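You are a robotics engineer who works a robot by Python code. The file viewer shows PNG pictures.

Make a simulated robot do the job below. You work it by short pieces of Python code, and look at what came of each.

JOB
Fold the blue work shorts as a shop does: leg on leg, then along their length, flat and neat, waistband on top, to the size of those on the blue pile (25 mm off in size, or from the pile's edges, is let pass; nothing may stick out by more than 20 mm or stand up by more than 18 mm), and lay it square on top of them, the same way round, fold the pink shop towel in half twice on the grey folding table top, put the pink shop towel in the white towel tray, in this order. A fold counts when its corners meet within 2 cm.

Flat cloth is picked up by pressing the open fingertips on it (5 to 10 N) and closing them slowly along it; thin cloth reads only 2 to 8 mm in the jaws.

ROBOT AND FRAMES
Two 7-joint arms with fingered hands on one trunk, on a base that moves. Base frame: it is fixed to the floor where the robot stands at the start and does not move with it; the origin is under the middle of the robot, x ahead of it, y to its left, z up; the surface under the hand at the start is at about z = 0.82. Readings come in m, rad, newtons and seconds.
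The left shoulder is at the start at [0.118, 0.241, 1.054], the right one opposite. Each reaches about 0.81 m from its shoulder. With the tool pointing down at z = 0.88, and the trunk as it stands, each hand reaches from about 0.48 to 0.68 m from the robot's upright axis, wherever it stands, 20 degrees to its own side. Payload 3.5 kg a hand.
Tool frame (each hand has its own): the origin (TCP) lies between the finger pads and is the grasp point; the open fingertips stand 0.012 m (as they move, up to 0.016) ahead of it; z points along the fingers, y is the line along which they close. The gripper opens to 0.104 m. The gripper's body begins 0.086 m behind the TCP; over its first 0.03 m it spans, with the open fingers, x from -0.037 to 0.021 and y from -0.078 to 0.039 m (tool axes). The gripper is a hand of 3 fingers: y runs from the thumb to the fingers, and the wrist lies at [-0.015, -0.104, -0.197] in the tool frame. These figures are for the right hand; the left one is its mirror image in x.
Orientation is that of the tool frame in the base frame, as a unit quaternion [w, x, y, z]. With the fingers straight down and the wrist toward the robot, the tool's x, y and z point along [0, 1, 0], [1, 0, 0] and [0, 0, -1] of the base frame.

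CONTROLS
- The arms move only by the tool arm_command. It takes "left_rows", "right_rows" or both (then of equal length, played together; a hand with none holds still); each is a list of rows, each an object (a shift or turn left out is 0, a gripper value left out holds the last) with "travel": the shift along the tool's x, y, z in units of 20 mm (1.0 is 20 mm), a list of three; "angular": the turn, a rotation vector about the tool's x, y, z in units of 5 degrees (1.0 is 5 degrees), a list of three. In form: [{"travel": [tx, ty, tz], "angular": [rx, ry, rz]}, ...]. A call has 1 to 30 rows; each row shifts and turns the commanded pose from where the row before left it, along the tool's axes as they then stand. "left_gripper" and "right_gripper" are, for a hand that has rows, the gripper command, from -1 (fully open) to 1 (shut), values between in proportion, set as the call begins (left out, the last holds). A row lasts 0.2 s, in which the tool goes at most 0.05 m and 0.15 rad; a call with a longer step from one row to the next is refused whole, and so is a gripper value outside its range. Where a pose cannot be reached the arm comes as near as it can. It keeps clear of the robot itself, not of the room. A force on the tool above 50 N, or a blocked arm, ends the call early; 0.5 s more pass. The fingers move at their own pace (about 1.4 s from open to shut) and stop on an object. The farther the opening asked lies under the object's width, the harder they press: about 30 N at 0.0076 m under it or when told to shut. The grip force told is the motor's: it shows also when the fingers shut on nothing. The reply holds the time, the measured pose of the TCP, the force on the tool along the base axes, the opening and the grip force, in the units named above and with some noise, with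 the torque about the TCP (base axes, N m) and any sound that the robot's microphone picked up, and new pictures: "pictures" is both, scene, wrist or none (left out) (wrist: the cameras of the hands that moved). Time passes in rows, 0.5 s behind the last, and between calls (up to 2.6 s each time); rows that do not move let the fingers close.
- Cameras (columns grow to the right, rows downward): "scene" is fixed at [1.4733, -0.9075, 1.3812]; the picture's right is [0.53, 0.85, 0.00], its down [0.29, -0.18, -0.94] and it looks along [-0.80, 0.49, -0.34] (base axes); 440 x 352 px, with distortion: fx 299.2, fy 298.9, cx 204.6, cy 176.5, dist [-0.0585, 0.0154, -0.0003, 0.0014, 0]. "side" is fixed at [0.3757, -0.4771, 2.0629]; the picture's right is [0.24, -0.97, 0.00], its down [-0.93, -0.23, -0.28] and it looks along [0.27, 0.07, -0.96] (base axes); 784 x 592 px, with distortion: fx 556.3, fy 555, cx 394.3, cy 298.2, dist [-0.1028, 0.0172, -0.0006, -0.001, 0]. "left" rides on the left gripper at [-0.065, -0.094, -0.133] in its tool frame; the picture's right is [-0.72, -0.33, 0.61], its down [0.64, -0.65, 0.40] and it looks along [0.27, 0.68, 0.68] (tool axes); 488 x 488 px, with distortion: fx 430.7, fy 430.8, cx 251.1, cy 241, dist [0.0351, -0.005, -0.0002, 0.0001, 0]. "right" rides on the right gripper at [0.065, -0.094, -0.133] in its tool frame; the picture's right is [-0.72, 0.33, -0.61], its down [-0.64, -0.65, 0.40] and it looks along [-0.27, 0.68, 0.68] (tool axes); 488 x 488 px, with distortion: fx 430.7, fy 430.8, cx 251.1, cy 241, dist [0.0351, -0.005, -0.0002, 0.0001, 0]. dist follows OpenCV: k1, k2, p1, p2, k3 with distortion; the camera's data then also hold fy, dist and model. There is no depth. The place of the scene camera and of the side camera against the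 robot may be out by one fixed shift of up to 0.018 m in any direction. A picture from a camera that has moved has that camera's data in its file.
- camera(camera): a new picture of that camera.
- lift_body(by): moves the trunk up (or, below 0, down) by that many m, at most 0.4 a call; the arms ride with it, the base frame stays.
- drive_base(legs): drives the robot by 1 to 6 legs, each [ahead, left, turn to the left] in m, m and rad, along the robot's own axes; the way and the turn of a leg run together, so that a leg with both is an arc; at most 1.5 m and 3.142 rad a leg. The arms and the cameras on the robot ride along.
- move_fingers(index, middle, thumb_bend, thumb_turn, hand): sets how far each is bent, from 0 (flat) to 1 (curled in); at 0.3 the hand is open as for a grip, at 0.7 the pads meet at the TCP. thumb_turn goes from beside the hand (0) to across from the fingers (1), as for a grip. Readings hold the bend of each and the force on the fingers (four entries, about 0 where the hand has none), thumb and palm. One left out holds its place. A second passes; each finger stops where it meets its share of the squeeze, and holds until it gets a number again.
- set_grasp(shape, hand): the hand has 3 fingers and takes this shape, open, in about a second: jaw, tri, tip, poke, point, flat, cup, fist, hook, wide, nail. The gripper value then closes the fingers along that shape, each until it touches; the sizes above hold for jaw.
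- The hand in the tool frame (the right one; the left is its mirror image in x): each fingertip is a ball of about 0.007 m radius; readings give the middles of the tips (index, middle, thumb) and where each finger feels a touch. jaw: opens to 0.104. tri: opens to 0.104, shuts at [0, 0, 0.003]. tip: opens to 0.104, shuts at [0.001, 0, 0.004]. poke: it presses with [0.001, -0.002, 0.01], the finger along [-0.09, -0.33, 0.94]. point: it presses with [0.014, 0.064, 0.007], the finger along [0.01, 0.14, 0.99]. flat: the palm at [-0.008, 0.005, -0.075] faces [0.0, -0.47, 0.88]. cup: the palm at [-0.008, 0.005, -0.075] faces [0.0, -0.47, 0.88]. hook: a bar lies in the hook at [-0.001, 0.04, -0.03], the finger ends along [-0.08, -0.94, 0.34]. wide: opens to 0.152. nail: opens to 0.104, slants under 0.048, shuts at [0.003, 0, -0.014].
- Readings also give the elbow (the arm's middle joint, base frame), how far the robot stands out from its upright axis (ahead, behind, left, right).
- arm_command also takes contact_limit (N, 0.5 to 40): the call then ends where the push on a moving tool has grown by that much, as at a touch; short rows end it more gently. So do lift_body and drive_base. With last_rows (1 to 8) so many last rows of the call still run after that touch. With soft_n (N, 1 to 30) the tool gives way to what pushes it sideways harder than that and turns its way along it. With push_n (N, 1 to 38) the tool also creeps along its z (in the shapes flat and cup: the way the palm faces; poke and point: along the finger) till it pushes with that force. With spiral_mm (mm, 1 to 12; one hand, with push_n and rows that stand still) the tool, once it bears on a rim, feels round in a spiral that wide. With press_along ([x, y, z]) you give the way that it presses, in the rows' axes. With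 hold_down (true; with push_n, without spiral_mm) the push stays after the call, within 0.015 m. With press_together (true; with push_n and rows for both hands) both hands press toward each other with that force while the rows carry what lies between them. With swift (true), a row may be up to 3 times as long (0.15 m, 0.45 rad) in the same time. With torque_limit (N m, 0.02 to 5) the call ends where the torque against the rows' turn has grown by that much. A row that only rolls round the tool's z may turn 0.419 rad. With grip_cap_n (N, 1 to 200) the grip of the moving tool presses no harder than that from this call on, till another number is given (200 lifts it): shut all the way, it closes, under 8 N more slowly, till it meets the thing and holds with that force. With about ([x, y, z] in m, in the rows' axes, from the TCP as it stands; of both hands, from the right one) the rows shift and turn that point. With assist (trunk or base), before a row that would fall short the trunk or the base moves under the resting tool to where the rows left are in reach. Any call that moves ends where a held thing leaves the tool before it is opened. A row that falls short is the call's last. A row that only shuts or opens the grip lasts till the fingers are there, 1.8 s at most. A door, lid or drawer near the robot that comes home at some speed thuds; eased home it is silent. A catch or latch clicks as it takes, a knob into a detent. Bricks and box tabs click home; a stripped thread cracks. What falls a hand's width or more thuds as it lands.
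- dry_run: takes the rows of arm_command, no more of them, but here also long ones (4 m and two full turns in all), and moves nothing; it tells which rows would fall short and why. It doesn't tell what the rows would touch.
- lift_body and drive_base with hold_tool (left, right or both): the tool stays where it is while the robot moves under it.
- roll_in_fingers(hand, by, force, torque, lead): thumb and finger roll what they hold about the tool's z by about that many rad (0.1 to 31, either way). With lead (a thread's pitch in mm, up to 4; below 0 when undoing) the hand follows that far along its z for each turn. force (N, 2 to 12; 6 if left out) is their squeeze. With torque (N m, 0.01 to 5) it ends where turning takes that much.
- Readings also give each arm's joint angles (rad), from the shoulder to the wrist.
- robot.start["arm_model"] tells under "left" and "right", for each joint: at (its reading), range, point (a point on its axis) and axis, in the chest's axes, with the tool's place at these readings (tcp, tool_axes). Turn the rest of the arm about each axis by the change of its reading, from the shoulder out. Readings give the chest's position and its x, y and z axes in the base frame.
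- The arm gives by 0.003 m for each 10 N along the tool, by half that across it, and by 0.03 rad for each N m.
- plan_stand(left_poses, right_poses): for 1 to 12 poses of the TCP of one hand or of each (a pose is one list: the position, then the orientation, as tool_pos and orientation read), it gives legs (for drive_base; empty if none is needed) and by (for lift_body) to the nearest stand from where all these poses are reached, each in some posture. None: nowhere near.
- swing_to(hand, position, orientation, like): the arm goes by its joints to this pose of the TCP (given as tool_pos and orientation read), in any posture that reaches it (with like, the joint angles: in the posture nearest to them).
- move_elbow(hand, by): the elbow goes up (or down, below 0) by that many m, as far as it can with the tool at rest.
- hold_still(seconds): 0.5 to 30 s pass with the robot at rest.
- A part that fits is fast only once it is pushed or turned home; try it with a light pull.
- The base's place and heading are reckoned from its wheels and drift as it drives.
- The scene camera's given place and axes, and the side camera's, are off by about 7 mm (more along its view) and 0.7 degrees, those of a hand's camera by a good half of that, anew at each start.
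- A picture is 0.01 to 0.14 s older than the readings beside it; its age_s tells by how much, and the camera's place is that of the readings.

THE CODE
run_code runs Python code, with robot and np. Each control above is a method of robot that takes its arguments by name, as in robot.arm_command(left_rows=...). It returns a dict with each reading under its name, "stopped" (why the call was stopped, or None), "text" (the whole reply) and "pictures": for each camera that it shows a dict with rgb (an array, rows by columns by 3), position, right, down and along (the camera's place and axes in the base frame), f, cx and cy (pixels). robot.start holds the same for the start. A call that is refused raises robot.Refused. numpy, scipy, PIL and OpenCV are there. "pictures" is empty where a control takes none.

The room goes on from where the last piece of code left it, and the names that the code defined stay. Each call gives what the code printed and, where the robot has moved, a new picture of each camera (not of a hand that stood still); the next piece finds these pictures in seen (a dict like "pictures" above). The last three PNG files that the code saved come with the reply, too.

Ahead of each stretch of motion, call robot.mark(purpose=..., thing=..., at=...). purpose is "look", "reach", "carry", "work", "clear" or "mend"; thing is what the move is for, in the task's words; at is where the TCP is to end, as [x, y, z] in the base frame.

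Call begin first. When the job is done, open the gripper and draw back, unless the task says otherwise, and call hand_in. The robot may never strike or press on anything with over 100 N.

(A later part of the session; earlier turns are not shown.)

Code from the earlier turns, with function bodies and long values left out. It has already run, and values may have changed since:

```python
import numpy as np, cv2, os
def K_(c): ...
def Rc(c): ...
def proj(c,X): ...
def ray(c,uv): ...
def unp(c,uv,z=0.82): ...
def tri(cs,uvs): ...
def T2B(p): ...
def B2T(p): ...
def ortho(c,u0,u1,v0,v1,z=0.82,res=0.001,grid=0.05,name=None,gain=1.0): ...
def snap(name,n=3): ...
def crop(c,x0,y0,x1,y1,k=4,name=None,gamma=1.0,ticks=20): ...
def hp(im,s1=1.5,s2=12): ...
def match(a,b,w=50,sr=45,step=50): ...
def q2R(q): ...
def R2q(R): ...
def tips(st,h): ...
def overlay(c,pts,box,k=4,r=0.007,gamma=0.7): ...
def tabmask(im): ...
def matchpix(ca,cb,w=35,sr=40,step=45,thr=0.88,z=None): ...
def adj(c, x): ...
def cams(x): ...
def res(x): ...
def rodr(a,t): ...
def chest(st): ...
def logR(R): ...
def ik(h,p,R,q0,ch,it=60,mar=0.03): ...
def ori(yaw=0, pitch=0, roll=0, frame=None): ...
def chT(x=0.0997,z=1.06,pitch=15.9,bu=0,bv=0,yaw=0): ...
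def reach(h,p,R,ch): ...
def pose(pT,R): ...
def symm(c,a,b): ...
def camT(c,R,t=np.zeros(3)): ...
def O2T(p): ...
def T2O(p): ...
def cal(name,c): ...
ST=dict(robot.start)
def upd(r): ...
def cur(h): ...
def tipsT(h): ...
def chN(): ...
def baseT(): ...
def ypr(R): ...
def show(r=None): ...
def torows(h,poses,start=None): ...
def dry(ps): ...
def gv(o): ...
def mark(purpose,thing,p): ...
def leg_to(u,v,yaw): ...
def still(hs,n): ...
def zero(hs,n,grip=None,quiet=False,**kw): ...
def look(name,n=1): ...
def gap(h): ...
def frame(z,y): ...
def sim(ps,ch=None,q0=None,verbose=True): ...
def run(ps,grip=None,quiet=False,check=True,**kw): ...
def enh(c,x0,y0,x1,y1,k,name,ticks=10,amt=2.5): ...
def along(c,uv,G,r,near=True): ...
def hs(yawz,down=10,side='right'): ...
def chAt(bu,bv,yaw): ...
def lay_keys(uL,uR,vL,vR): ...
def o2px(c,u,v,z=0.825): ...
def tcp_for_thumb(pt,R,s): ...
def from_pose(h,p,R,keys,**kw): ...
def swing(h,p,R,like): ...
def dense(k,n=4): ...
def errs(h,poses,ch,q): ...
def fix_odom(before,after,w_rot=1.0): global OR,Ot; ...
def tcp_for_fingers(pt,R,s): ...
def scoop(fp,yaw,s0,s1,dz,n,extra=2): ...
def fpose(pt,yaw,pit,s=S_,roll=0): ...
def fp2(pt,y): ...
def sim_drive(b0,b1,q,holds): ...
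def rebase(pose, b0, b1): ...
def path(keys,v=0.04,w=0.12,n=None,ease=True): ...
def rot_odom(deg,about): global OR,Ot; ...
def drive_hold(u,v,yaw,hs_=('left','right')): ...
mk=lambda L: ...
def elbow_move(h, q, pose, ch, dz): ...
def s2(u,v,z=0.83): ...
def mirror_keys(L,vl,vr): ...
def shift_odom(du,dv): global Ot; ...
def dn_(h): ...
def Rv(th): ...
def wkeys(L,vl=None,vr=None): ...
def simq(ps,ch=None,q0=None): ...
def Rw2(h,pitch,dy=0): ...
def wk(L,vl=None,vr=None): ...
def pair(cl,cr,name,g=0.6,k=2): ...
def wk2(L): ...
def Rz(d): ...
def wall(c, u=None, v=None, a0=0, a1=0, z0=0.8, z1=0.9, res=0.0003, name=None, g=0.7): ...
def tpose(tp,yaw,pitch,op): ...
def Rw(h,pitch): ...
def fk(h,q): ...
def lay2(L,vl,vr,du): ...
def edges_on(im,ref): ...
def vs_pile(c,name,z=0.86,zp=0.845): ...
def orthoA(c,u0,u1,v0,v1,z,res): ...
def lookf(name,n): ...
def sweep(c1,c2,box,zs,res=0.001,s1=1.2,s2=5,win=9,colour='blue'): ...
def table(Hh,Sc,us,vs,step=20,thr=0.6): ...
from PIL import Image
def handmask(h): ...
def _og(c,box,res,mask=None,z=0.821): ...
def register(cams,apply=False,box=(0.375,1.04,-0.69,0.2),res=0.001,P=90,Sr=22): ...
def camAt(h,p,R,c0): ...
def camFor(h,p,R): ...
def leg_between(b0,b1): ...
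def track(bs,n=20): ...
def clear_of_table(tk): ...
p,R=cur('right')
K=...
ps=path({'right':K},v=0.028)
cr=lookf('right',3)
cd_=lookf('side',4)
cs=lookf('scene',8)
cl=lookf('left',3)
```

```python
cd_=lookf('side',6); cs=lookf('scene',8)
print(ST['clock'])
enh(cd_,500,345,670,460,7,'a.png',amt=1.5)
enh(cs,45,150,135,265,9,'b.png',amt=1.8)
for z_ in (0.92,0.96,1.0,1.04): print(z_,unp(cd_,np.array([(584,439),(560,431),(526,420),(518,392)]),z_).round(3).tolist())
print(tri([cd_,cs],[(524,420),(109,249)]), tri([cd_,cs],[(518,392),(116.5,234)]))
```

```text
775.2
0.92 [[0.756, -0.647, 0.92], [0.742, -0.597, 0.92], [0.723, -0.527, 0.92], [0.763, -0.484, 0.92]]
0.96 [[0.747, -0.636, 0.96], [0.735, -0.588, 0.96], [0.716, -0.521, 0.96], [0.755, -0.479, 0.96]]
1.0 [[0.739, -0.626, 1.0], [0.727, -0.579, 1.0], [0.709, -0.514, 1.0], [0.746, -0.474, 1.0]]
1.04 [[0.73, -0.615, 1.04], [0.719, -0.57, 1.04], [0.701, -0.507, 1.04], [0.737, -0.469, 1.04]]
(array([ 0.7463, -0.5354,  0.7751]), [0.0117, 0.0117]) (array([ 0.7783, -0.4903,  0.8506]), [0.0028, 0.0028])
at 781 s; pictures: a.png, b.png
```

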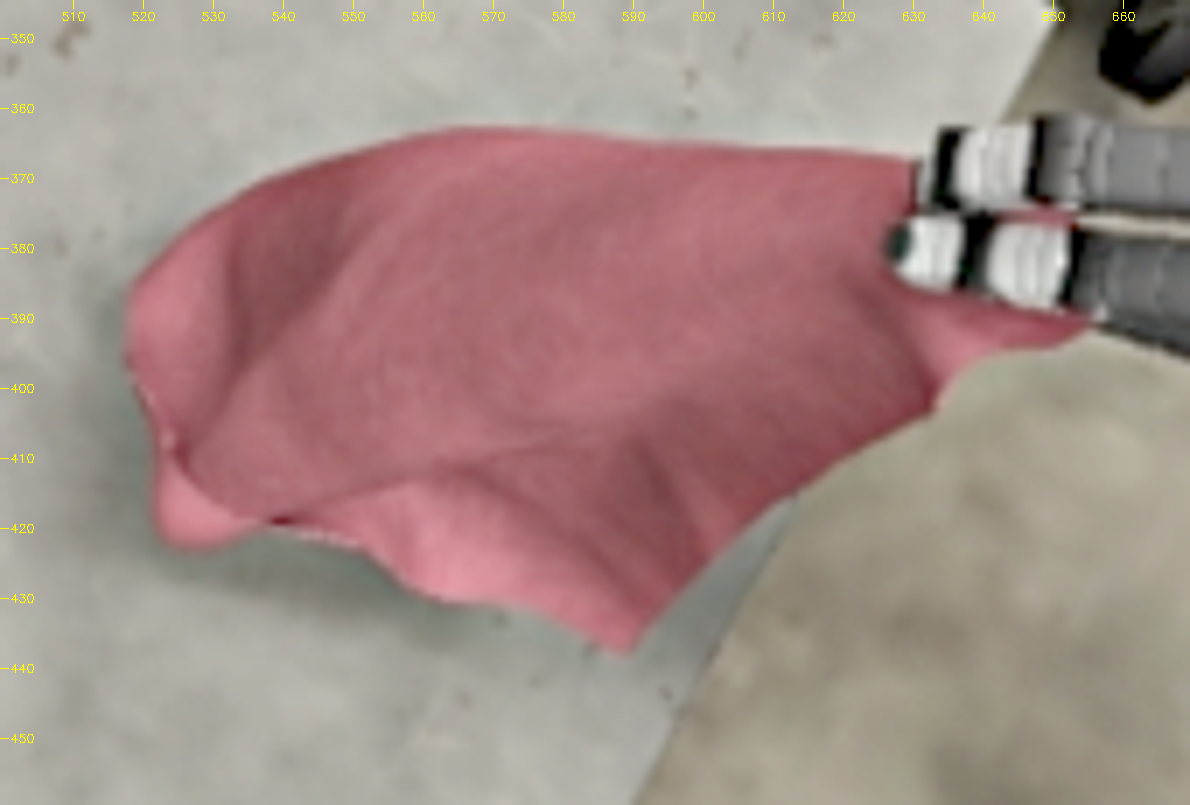

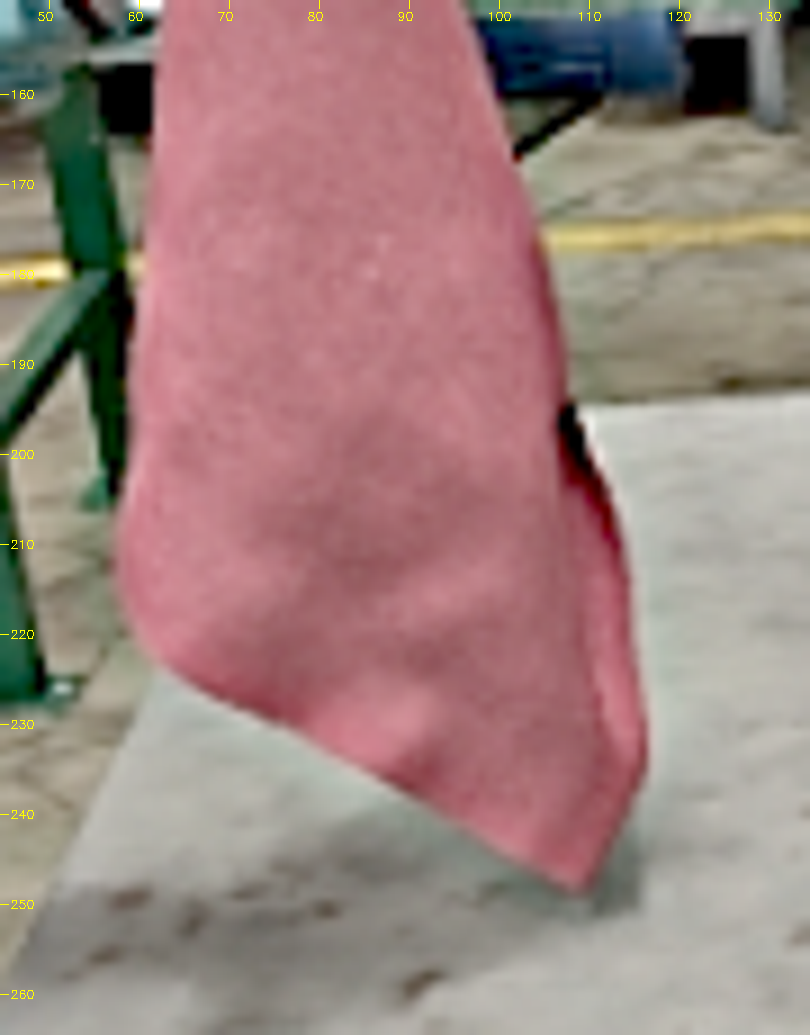

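```python
def shake(az,dip=0,h='left',tilt=0):
    a=np.radians(az); d=np.radians(dip)
    zt=np.array([np.cos(a)*np.cos(d),np.sin(a)*np.cos(d),-np.sin(d)]); yt=np.array([-np.sin(a),np.cos(a),0])*(1 if h=='left' else -1)
    Rm=np.stack([np.cross(yt,zt),yt,zt],1)
    return Rm@rodr([0,0,1],np.radians(tilt))
print(shake(55).round(2), np.linalg.det(shake(55)))
for az,tl_ in [(55,0),(45,0),(65,0),(55,20),(55,-20)]:
    KL=[(np.array([0.555,-0.635,0.98]),cur('left')[1]@rodr(logR(cur('left')[1].T@shake(az,0,tilt=tl_))/np.linalg.norm(logR(cur('left')[1].T@shake(az,0,tilt=tl_))),0.4*np.linalg.norm(logR(cur('left')[1].T@shake(az,0,tilt=tl_))))),(np.array([0.585,-0.635,1.035]),shake(az,0,tilt=tl_))]
    KR=[(np.array([0.775,-0.545,1.315]),ori(100,48)),(np.array([0.715,-0.485,1.325]),ori(93,48))]
    ps=path({'left':KL,'right':KR},v=0.02,w=0.12); print(az,tl_); dry(ps); print(simq(ps)[1])
print([ (j['range']) for j in robot.start['arm_model']['left']['joints']] if 'joints' in robot.start['arm_model']['left'] else robot.start['arm_model']['left'])
```

```text
[[ 0.   -0.82  0.57]
 [ 0.    0.57  0.82]
 [-1.    0.    0.  ]] 1.0
55 0
dry: 21 rows; every row is in reach
left fingertips at the last pose, as now bent (base frame): [[0.277, -0.753, 1.041], [0.277, -0.751, 1.024], [0.343, -0.85, 1.035]]
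right fingertips at the last pose, as now bent (base frame): [[0.477, -0.7, 1.323], [0.491, -0.706, 1.324], [0.48, -0.709, 1.317]]
sim left err 0.0 lowest joint over table 0.822 q [ 0.81  0.4  -0.61  2.43 -0.35 -1.39  2.28] elbow [ 0.38 -0.94  0.82]
sim right err 0.0003 lowest joint over table 1.155 q [ 2.29 -0.08 -0.95  0.82  0.43 -1.21  0.75] elbow [ 0.91 -0.83  1.2 ]

45 0
dry: 20 rows; every row is in reach
left fingertips at the last pose, as now bent (base frame): [[0.287, -0.748, 1.041], [0.287, -0.747, 1.024], [0.335, -0.856, 1.035]]
right fingertips at the last pose, as now bent (base frame): [[0.477, -0.701, 1.323], [0.491, -0.706, 1.324], [0.48, -0.709, 1.317]]
sim left err 0.0 lowest joint over table 0.826 q [ 0.76  0.5  -0.47  2.43 -0.09 -1.19  2.23] elbow [ 0.35 -0.96  0.83]
sim right err 0.0003 lowest joint over table 1.155 q [ 2.29 -0.08 -0.95  0.82  0.43 -1.21  0.75] elbow [ 0.91 -0.83  1.2 ]

65 0
dry: 22 rows; every row is in reach
left fingertips at the last pose, as now bent (base frame): [[0.269, -0.759, 1.041], [0.269, -0.757, 1.024], [0.351, -0.844, 1.035]]
right fingertips at the last pose, as now bent (base frame): [[0.477, -0.7, 1.323], [0.491, -0.706, 1.324], [0.48, -0.709, 1.317]]
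sim left err 0.0 lowest joint over table 0.826 q [ 0.88  0.32 -0.74  2.38 -0.58 -1.59  2.32] elbow [ 0.4  -0.92  0.83]
sim right err 0.0003 lowest joint over table 1.155 q [ 2.29 -0.08 -0.95  0.82  0.43 -1.21  0.75] elbow [ 0.91 -0.83  1.2 ]

55 20
dry: 19 rows; every row is in reach
left fingertips at the last pose, as now bent (base frame): [[0.28, -0.757, 1.06], [0.277, -0.751, 1.045], [0.341, -0.847, 1.014]]
right fingertips at the last pose, as now bent (base frame): [[0.477, -0.7, 1.323], [0.491, -0.706, 1.324], [0.481, -0.709, 1.317]]
sim left err 0.0 lowest joint over table 0.785 q [ 0.6   0.29 -0.47  2.38 -0.51 -0.99  1.93] elbow [ 0.41 -0.99  0.79]
sim right err 0.0003 lowest joint over table 1.155 q [ 2.29 -0.08 -0.95  0.82  0.43 -1.21  0.75] elbow [ 0.91 -0.83  1.2 ]

55 -20
dry: 22 rows; every row is in reach
left fingertips at the last pose, as now bent (base frame): [[0.278, -0.754, 1.021], [0.282, -0.757, 1.004], [0.341, -0.848, 1.055]]
right fingertips at the last pose, as now bent (base frame): [[0.477, -0.7, 1.323], [0.491, -0.706, 1.324], [0.48, -0.709, 1.317]]
sim left err 0.0 lowest joint over table 0.868 q [ 1.03  0.49 -0.68  2.43 -0.06 -1.66  2.66] elbow [ 0.35 -0.9   0.87]
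sim right err 0.0003 lowest joint over table 1.155 q [ 2.29 -0.08 -0.95  0.82  0.43 -1.21  0.75] elbow [ 0.91 -0.83  1.2 ]

{'at': [2.52951, -0.06545, -1.03201, 0.91124, 1.25035, -2.0101, 0.91438], 'range': [[-1.15192, 2.96706], [-0.40143, 2.56563], [-2.56563, 2.56563], [0.03491, 2.51327], [-2.86234, 2.86234], [-2.00713, 2.00713], [-3.00197, 3.00197]], 'point': [[0.02, 0.1735, 0.0], [0.02, 0.2405, 0.0], [0.0719, 0.2346, 0.0739], [0.1799, 0.1962, 0.2535], [0.2004, 0.1459, 0.3297], [0.1993, 0.0102, 0.4617], [0.2431, 0.0102, 0.4285]], 'axis': [[0.0, -1.0, 0.0], [-0.8184, 0.0, 0.5746], [-0.5734, 0.0654, -0.8167], [0.6832, -0.5119, -0.5207], [0.006, 0.717, -0.6971], [-0.4779, -0.6103, -0.6318], [-0.7976, 0.0, 0.6033]], 'slides': [False, False, False, False, False, False, False], 'tcp': [0.3537, -0.0049, 0.3006], 'tool_axes': [[0.0, 1.0, 0.0], [0.9618, 0.0, 0.2739], [0.2739, 0.0, -0.9618]]}
at 781 s; pictures: scene, side
```

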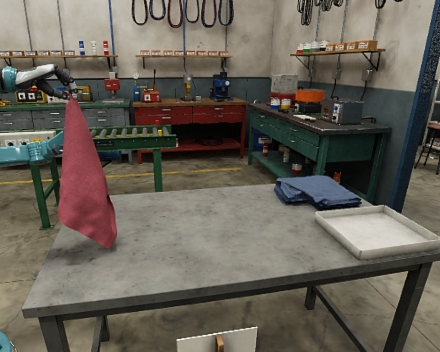

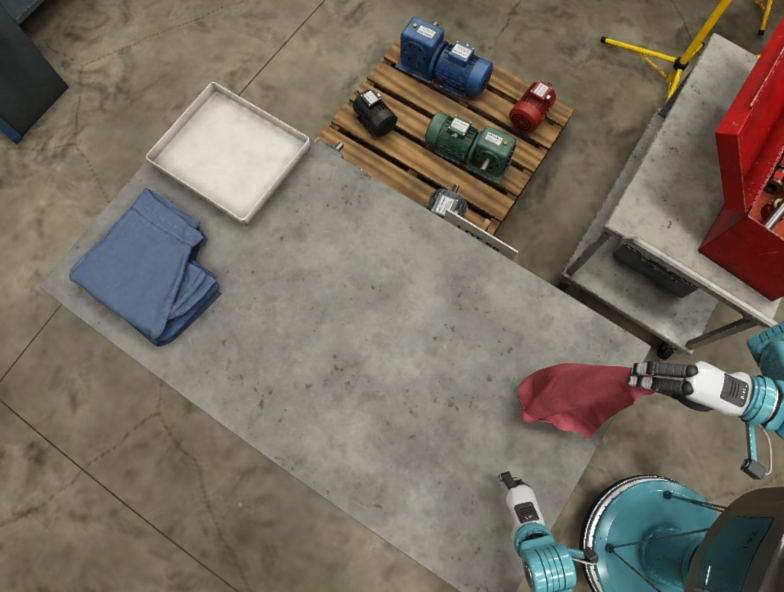

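```python
def slerpR(Ra,Rb,t):
    w_=logR(Ra.T@Rb); n_=np.linalg.norm(w_); return Ra if n_<1e-9 else Ra@rodr(w_/n_,t*n_)
KL=[(np.array([0.555,-0.63,0.98]),slerpR(cur('left')[1],shake(55),0.4)),(np.array([0.585,-0.63,1.04]),shake(55))]
KR=[(np.array([0.765,-0.535,1.317]),ori(99,48)),(np.array([0.715,-0.485,1.325]),ori(93,48))]
ps=path({'left':KL,'right':KR},v=0.02,w=0.12)
mark('reach','pink shop towel',KL[-1][0])
r=run(ps,grip={'left':gv(0.075)})
t0=ST['clock']; cl=look('left'); print(ST['clock'],gap('right'))
```

```text
left [ 0.5848 -0.6303  1.0404] [145.2  -0.  -90.2] F [-0.5  0.6  0.7] open 0.0766 grip 0.0 ff [0.1, 0.0, 0.0, 0.1, 0.1, 0.0] elb [ 0.38 -0.93  0.82]
right [ 0.7138 -0.4845  1.3256] [92.4 47.9  0.1] F [-0.2 -0.4 -0.5] open 0.0001 grip 30.3 ff [0.0, 0.1, 0.0, 0.0, 0.1, 0.0] elb [ 0.91 -0.83  1.2 ]
t 786.0 base [ 0.728 -1.214 91.316] chest [ 0.724  -1.1138  1.0557]
786.0 [0.009  0.0083]
at 787 s; pictures: scene, right, left, side
```

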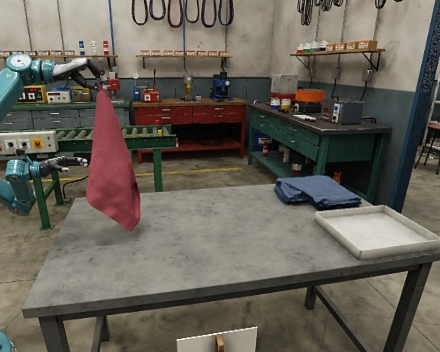

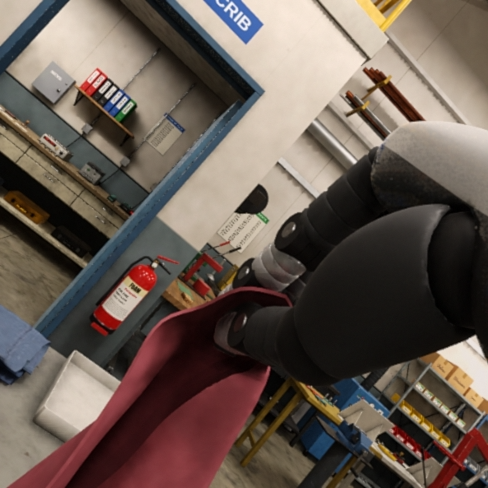

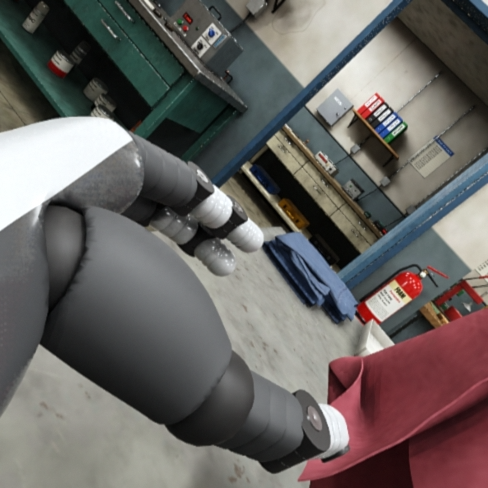

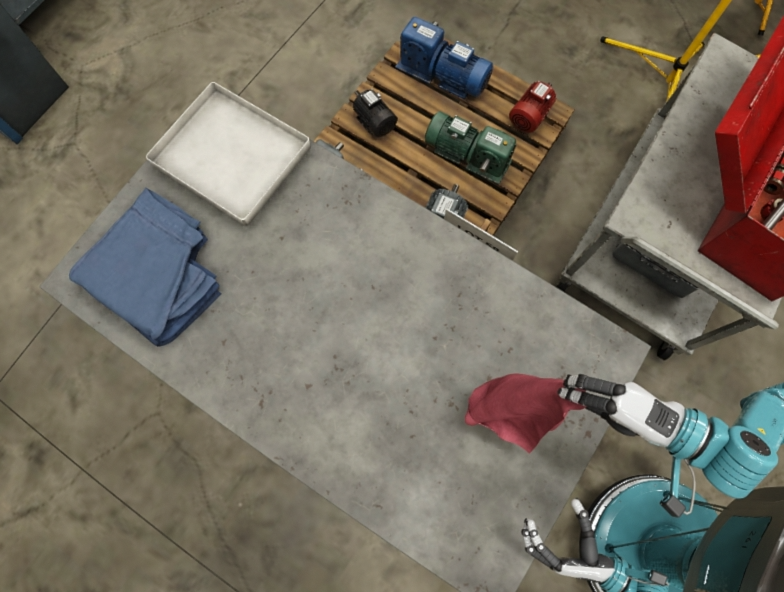

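```python
cl=lookf('left',3); cd_=lookf('side',4); cs=lookf('scene',8); print(ST['clock'])
crop(cl,0,0,488,488,2,'a.png',gamma=0.7)
crop(cd_,420,330,660,520,5,'b.png',gamma=0.8)
crop(cs,40,80,180,260,6,'c.png',gamma=0.8,ticks=10)
```

```text
786.0
at 788 s; pictures: a.png, b.png, c.png
```

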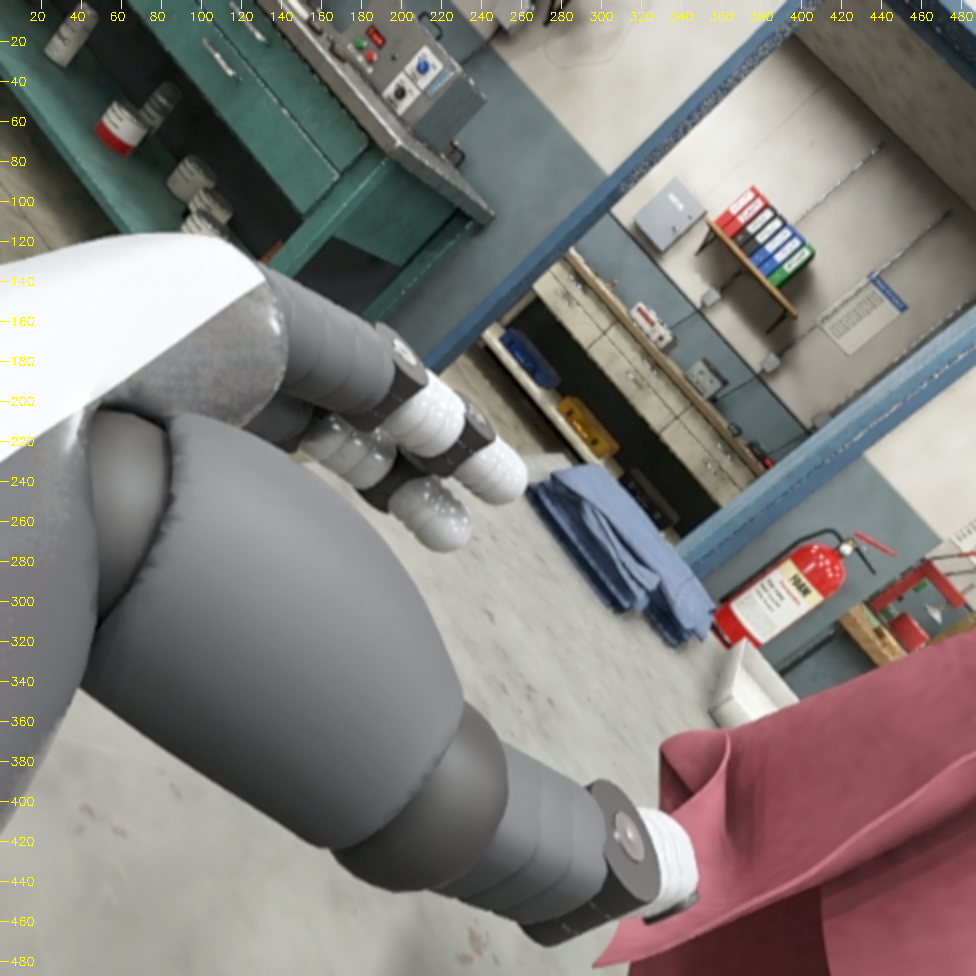

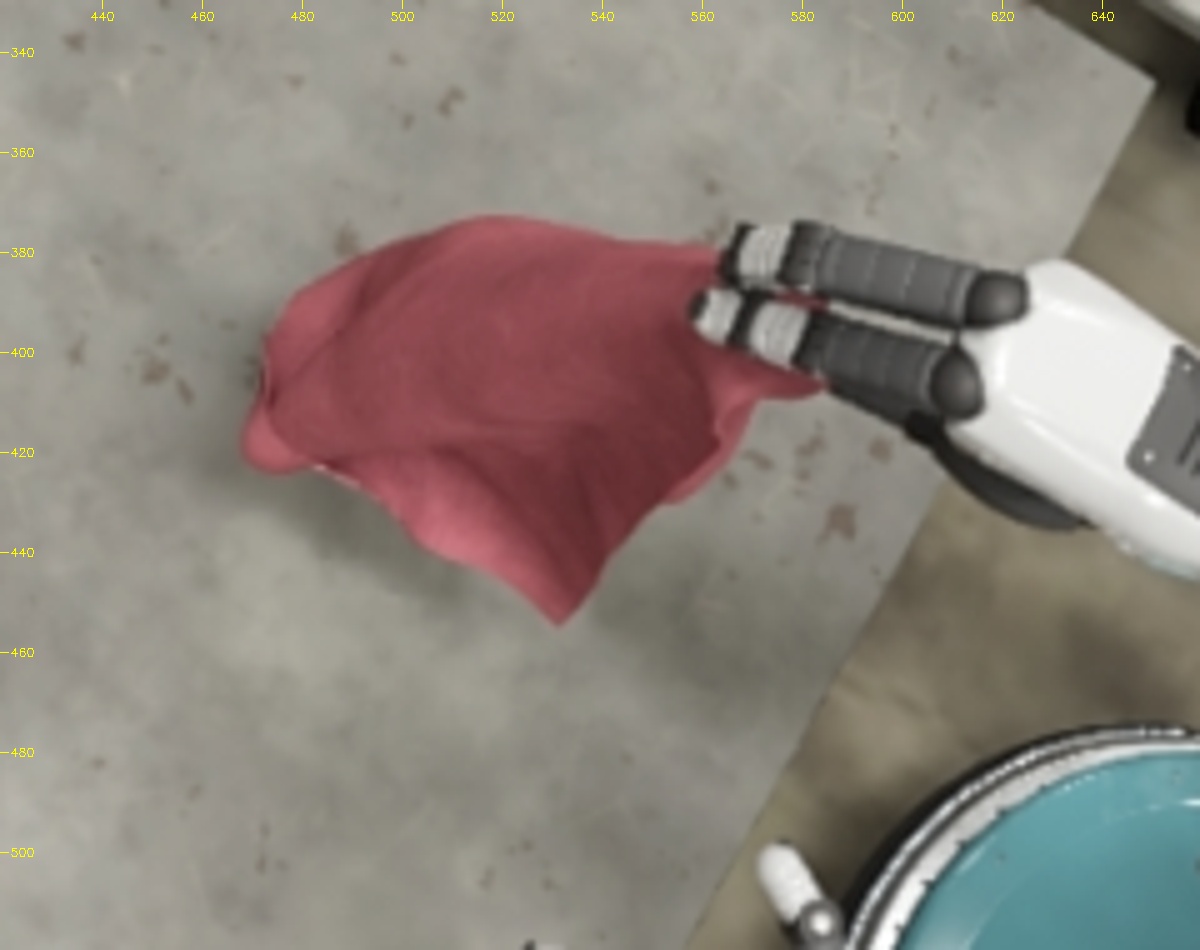

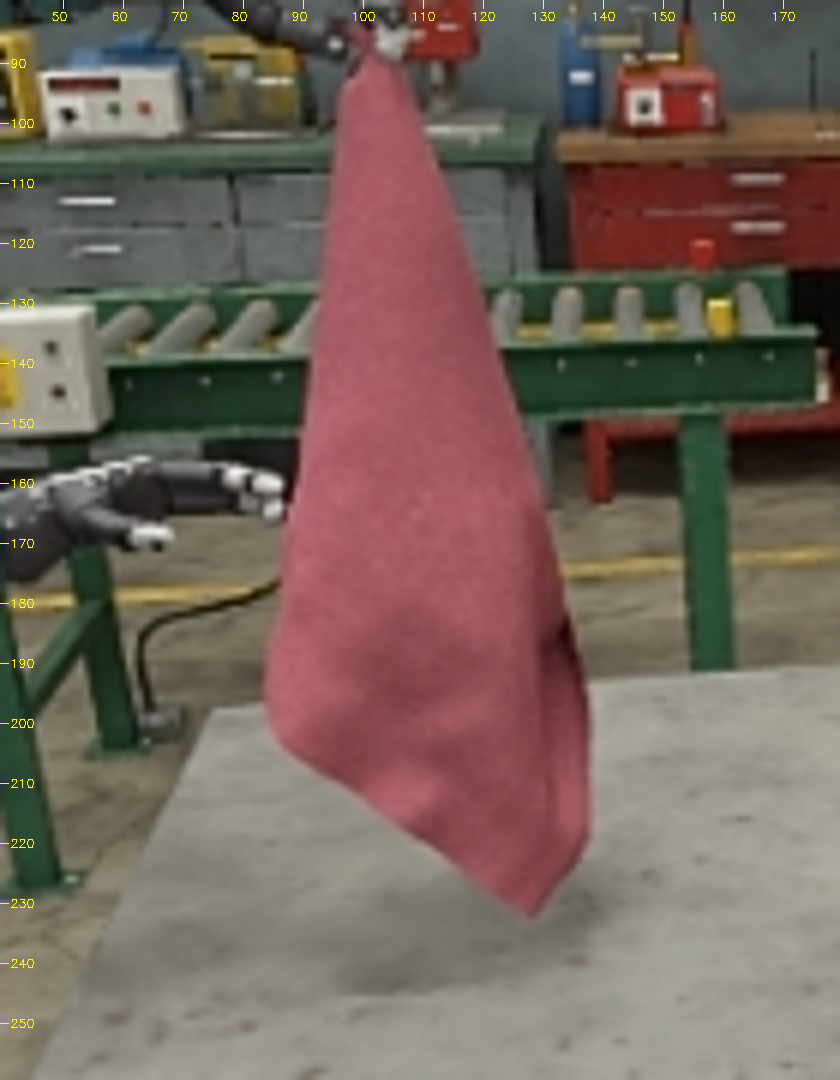

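```python
def dens(pl,n=30):
    pl=np.array(pl,float); return np.vstack([np.linspace(a,b,n,endpoint=False) for a,b in zip(pl[:-1],pl[1:])]+[pl[-1:]])
def match(c1,uv,c2,pl):
    best=min(((sum(tri([c1,c2],[uv,q])[1]),tuple(q)) for q in dens(pl,12)))
    X,e=tri([c1,c2],[uv,best[1]]); return X.round(4),e,np.round(best[1],1)
print('B',tri([cl,cd_],[(296,482),(531.3,454.5)]))
for uv in [(350,464),(405,438),(440,405),(486,376)]: print('AB',uv,match(cl,uv,cd_,[(531.3,454.5),(541,441),(551,431),(561,419),(563,416)]))
for uv in [(311,460),(335,408),(362,390),(363,368)]: print('BD',uv,match(cl,uv,cd_,[(531.3,454.5),(518,444),(506,439),(494,429),(482,423)]))
print('D',match(cs,(128,232.5),cd_,[(470,420),(473,400),(480,387),(500,376)]))
print(cur('right')[0],tipsT('left'))
Image.fromarray(overlay(cd_,tipsT('left'),(510,490,610,570),10)).save('a.png')
```

```text
B (array([ 0.664 , -0.5619,  0.9671]), [0.0004, 0.0004])
AB (350, 464) (array([ 0.673 , -0.5569,  0.997 ]), [0.0004, 0.0004], array([535.3, 448.9]))
AB (405, 438) (array([ 0.6787, -0.5514,  1.0287]), [0.0006, 0.0006], array([538.6, 444.4]))
AB (440, 405) (array([ 0.6768, -0.5464,  1.0536]), [0.0001, 0.0001], array([539.4, 443.2]))
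AB (486, 376) (array([ 0.6789, -0.5415,  1.081 ]), [0.0003, 0.0003], array([541.8, 440.2]))
BD (311, 460) (array([ 0.6639, -0.547 ,  0.9748]), [0.0001, 0.0001], array([525.8, 450.1]))
BD (335, 408) (array([ 0.6591, -0.5019,  0.9891]), [0.0001, 0.0001], array([506., 439.]))
BD (362, 390) (array([ 0.6578, -0.5098,  1.0142]), [0.0, 0.0], array([512. , 441.5]))
BD (363, 368) (array([ 0.658 , -0.4579,  1.0101]), [0.0001, 0.0001], array([488., 426.]))
D (array([ 0.7858, -0.4449,  0.8562]), [0.0036, 0.0036], array([500., 376.]))
[ 0.7138 -0.4845  1.3256] [[ 0.5496 -0.601   1.0468]
 [ 0.5507 -0.6015  1.0284]
 [ 0.6244 -0.6539  1.0405]]
at 788 s; pictures: a.png
```

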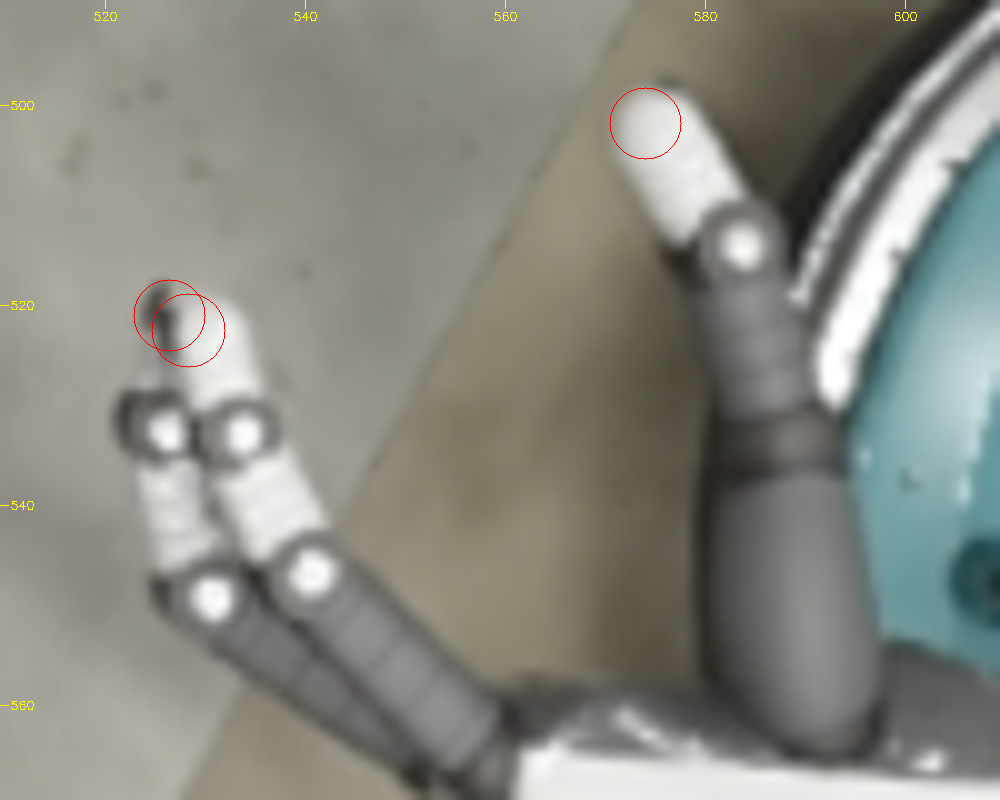

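```python
G=np.array([0.663,-0.545,0.996]); RG=shake(65)
KL=[(G-0.05*RG[:,2]+np.array([0.006,0,0]),RG)]
ps=path({'left':KL},v=0.016); print(simq(ps)[1])
mark('reach','pink shop towel',G)
r=run(ps,grip={'left':gv(0.055)})
cl=lookf('left',3); cd_=lookf('side',4)
im=overlay(cl,[G,np.array([0.664,-0.5619,0.9671])],(160,180,488,488),3,r=0.003); Image.fromarray(im).save('a.png')
Image.fromarray(overlay(cd_,[G],(470,380,610,530),7,r=0.003)).save('b.png')
```

```text
sim left err 0.0 lowest joint over table 0.808 q [ 0.86  0.12 -0.8   2.08 -0.75 -1.42  2.39] elbow [ 0.47 -0.92  0.81]

left [ 0.6466 -0.5904  0.9957] [154.9   0.  -89.7] F [-0.4 -0.5  0. ] open 0.0547 grip 0.1 ff [0.1, 0.1, 0.1, 0.0, 0.0, 0.1] elb [ 0.46 -0.92  0.81]
right [ 0.7142 -0.4841  1.3253] [92.4 47.9  0.1] F [-0.7 -0.2 -0.6] open 0.0001 grip 30.0 ff [0.1, 0.1, 0.0, 0.0, 0.0, 0.0] elb [ 0.91 -0.83  1.21]
t 789.8 base [ 0.728 -1.214 91.316] chest [ 0.7233 -1.1141  1.0587]
at 790 s; pictures: scene, left, side, a.png, b.png
```

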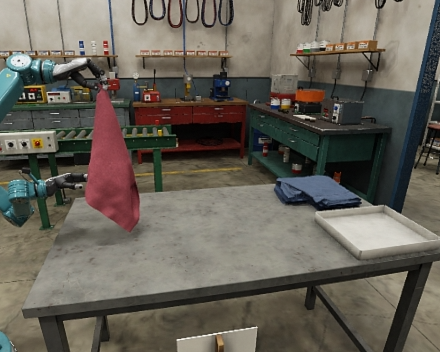

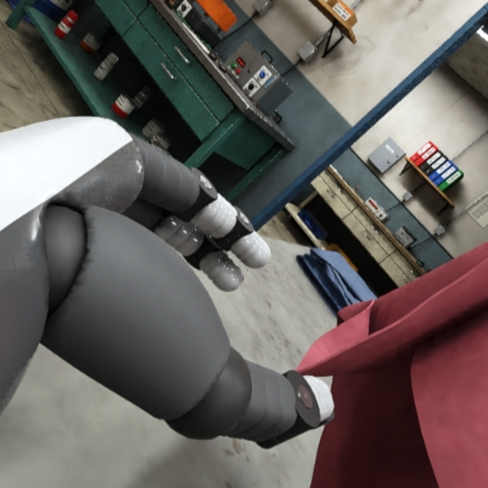

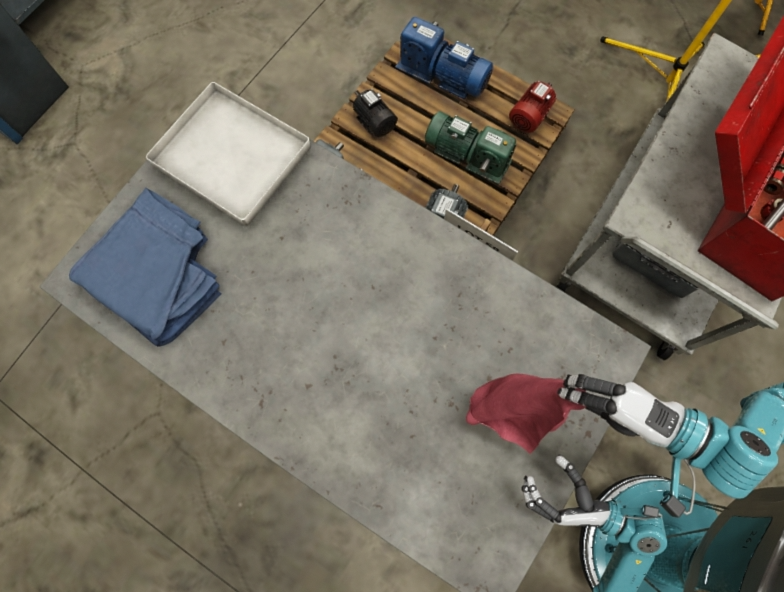

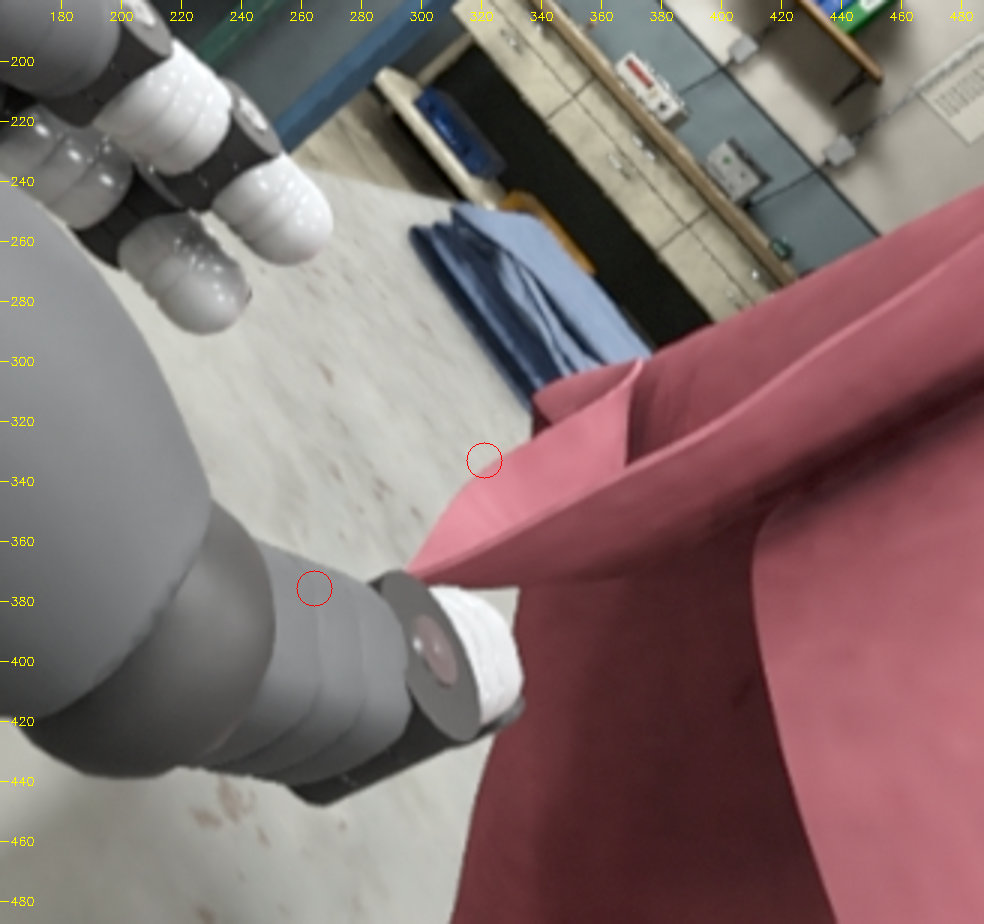

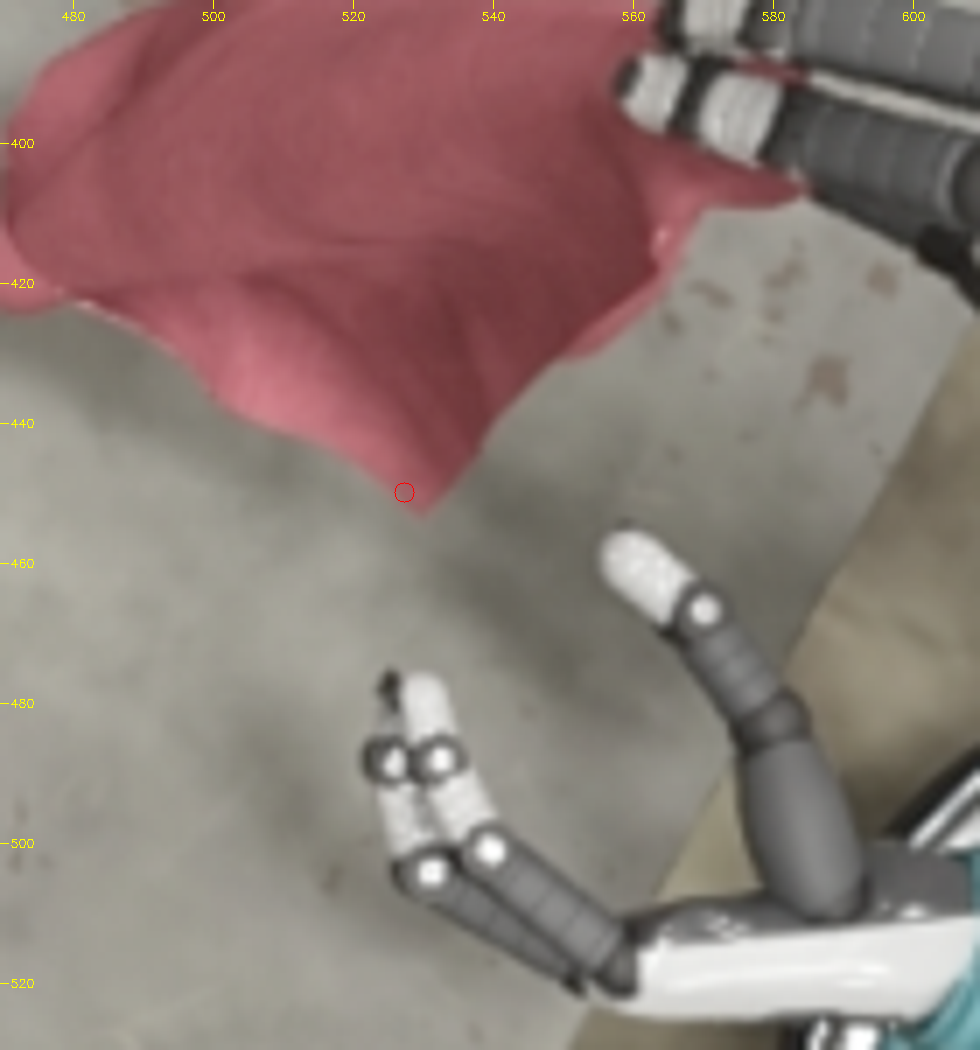

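```python
cl=lookf('left',3); cd_=lookf('side',4)
CL0=(cur('left'),cl)
c1=camFor('left',np.array([0.5848,-0.6303,1.0404]),shake(55.2))
print('B',tri([cl,cd_],[(292,373),(530,453.5)]))
print('B2',tri([cl,c1],[(292,373),(296,482)]))
print('B3',tri([cl,c1,cd_],[(292,373),(296,482),(530,453.5)]))
print('peak',tri([cl,c1],[(373,299),(363,365)]), tri([cl,c1],[(337,312),(330,373)]))
for uv in [(330,354),(370,334),(400,320),(440,289)]: print('AB',uv,match(cl,uv,cd_,[(530,453.5),(541,440),(551,430),(561,419),(563,416)]),match(cl,uv,c1,[(296,482),(350,464),(405,438),(440,405),(486,376)]))
for uv in [(305,356),(320,339),(345,320)]: print('bulge',uv,match(cl,uv,cd_,[(530,453.5),(518,444),(506,439),(494,429),(482,423)]),match(cl,uv,c1,[(296,482),(311,460),(335,408),(362,390),(363,368)]))
for uv in [(310,374),(332,376)]: print('bottom',uv,match(cl,uv,cd_,[(530,453.5),(518,444),(506,439),(494,429),(482,423)]))
for uv in [(410,370),(414,400),(425,445),(438,486)]: print('C',uv,unp(cl,np.array([uv]),0.98).round(3),match(cl,uv,c1,[(410,445),(411,465),(414,488)]))
crop(cl,260,270,440,420,6,'a.png',gamma=0.6,ticks=10)
```

```text
B (array([ 0.6664, -0.5565,  0.9763]), [0.0038, 0.0038])
B2 (array([ 0.6681, -0.559 ,  0.9721]), [0.0057, 0.0057])
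B3 (array([ 0.6665, -0.5581,  0.9715]), [0.0066, 0.0052, 0.0032])
peak (array([ 0.6585, -0.453 ,  1.011 ]), [0.0002, 0.0002]) (array([ 0.6502, -0.447 ,  0.9843]), [0.0007, 0.0007])
AB (330, 354) (array([ 0.6735, -0.5548,  0.9965]), [0.0, 0.0], array([534.6, 447.9])) (array([ 0.6738, -0.5597,  0.9985]), [0.0005, 0.0005], array([350., 464.]))
AB (370, 334) (array([ 0.6764, -0.5517,  1.0158]), [0.0003, 0.0003], array([536.4, 445.6])) (array([ 0.6769, -0.5572,  1.0174]), [0.0004, 0.0004], array([382.1, 448.8]))
AB (400, 320) (array([ 0.6793, -0.5497,  1.0296]), [0.0, 0.0], array([538.2, 443.4])) (array([ 0.6794, -0.5548,  1.0305]), [0.0001, 0.0001], array([405., 438.]))
AB (440, 289) (array([ 0.6786, -0.5457,  1.0506]), [0.0001, 0.0001], array([539.2, 442.2])) (array([ 0.6786, -0.5473,  1.0505]), [0.0001, 0.0001], array([434.2, 410.5]))
bulge (305, 356) (array([ 0.6638, -0.4934,  0.9637]), [0.0001, 0.0001], array([501. , 434.8])) (array([ 0.6659, -0.5261,  0.976 ]), [0.0003, 0.0003], array([319. , 442.7]))
bulge (320, 339) (array([ 0.6634, -0.5242,  0.9873]), [0.0, 0.0], array([517. , 443.6])) (array([ 0.6627, -0.5109,  0.9837]), [0.0005, 0.0005], array([329., 421.]))
bulge (345, 320) (array([ 0.6605, -0.4819,  0.9943]), [0.0001, 0.0001], array([498. , 432.3])) (array([ 0.6616, -0.4981,  0.998 ]), [0.0001, 0.0001], array([346.2, 400.5]))
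bottom (310, 374) (array([ 0.6704, -0.4773,  0.953 ]), [0.0029, 0.0029], array([494., 429.]))
bottom (332, 376) (array([ 0.6741, -0.476 ,  0.9632]), [0.008, 0.008], array([494., 429.]))
C (410, 370) [[ 0.716 -0.343  0.98 ]] (array([ 0.6973, -0.5535,  1.0201]), [0.0, 0.0], array([412.5, 476.5]))
C (414, 400) [[ 0.728 -0.403  0.98 ]] (array([ 0.7098, -0.537 ,  1.0105]), [0.0005, 0.0005], array([414., 488.]))
C (425, 445) [[ 0.744 -0.456  0.98 ]] (array([ 0.7424, -0.4668,  0.9845]), [0.0016, 0.0016], array([414., 488.]))
C (438, 486) [[ 0.757 -0.486  0.98 ]] (array([ 0.797 , -0.3496,  0.9422]), [0.0023, 0.0023], array([414., 488.]))
at 790 s; pictures: a.png
```

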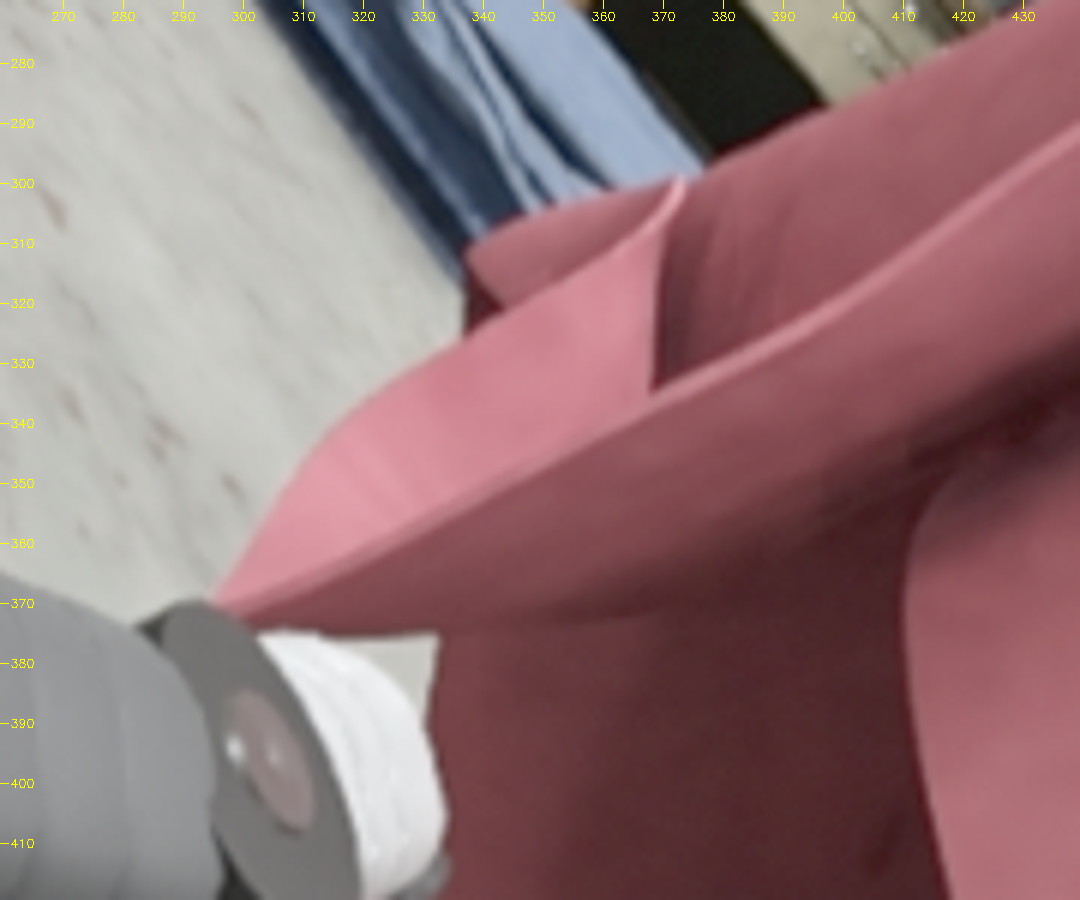

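```python
G=np.array([0.670,-0.544,0.992])
KL=[(np.array([0.664,-0.568,0.992]),RG),(G,RG)]
ps=path({'left':KL},v=0.010); print(len(ps['left']),simq(ps)[1])
mark('reach','pink shop towel',G)
r=run(ps,grip={'left':gv(0.038)})
cl=lookf('left',3); cd_=lookf('side',4)
crop(cl,160,160,488,488,3,'a.png',gamma=0.6)
Image.fromarray(overlay(cd_,tipsT('left'),(470,380,610,530),7)).save('b.png')
```

```text
7 sim left err 0.0002 lowest joint over table 0.811 q [ 0.94  0.04 -0.79  1.85 -0.76 -1.32  2.47] elbow [ 0.49 -0.9   0.83]

left [ 0.6712 -0.5438  0.9909] [154.7   0.2 -90.2] F [ 0.   0.  -0.1] open 0.0374 grip 0.1 ff [0.0, 0.1, 0.0, 0.0, 0.0, 0.0] elb [ 0.49 -0.9   0.83]
right [ 0.7142 -0.4841  1.3254] [92.5 47.9  0.2] F [0.2 0.4 0.1] open 0.0001 grip 30.4 ff [0.1, 0.0, 0.0, 0.0, 0.0, 0.0] elb [ 0.91 -0.84  1.2 ]
t 791.5 base [ 0.728 -1.214 91.316] chest [ 0.7232 -1.1143  1.0591]
at 792 s; pictures: scene, left, side, a.png, b.png
```

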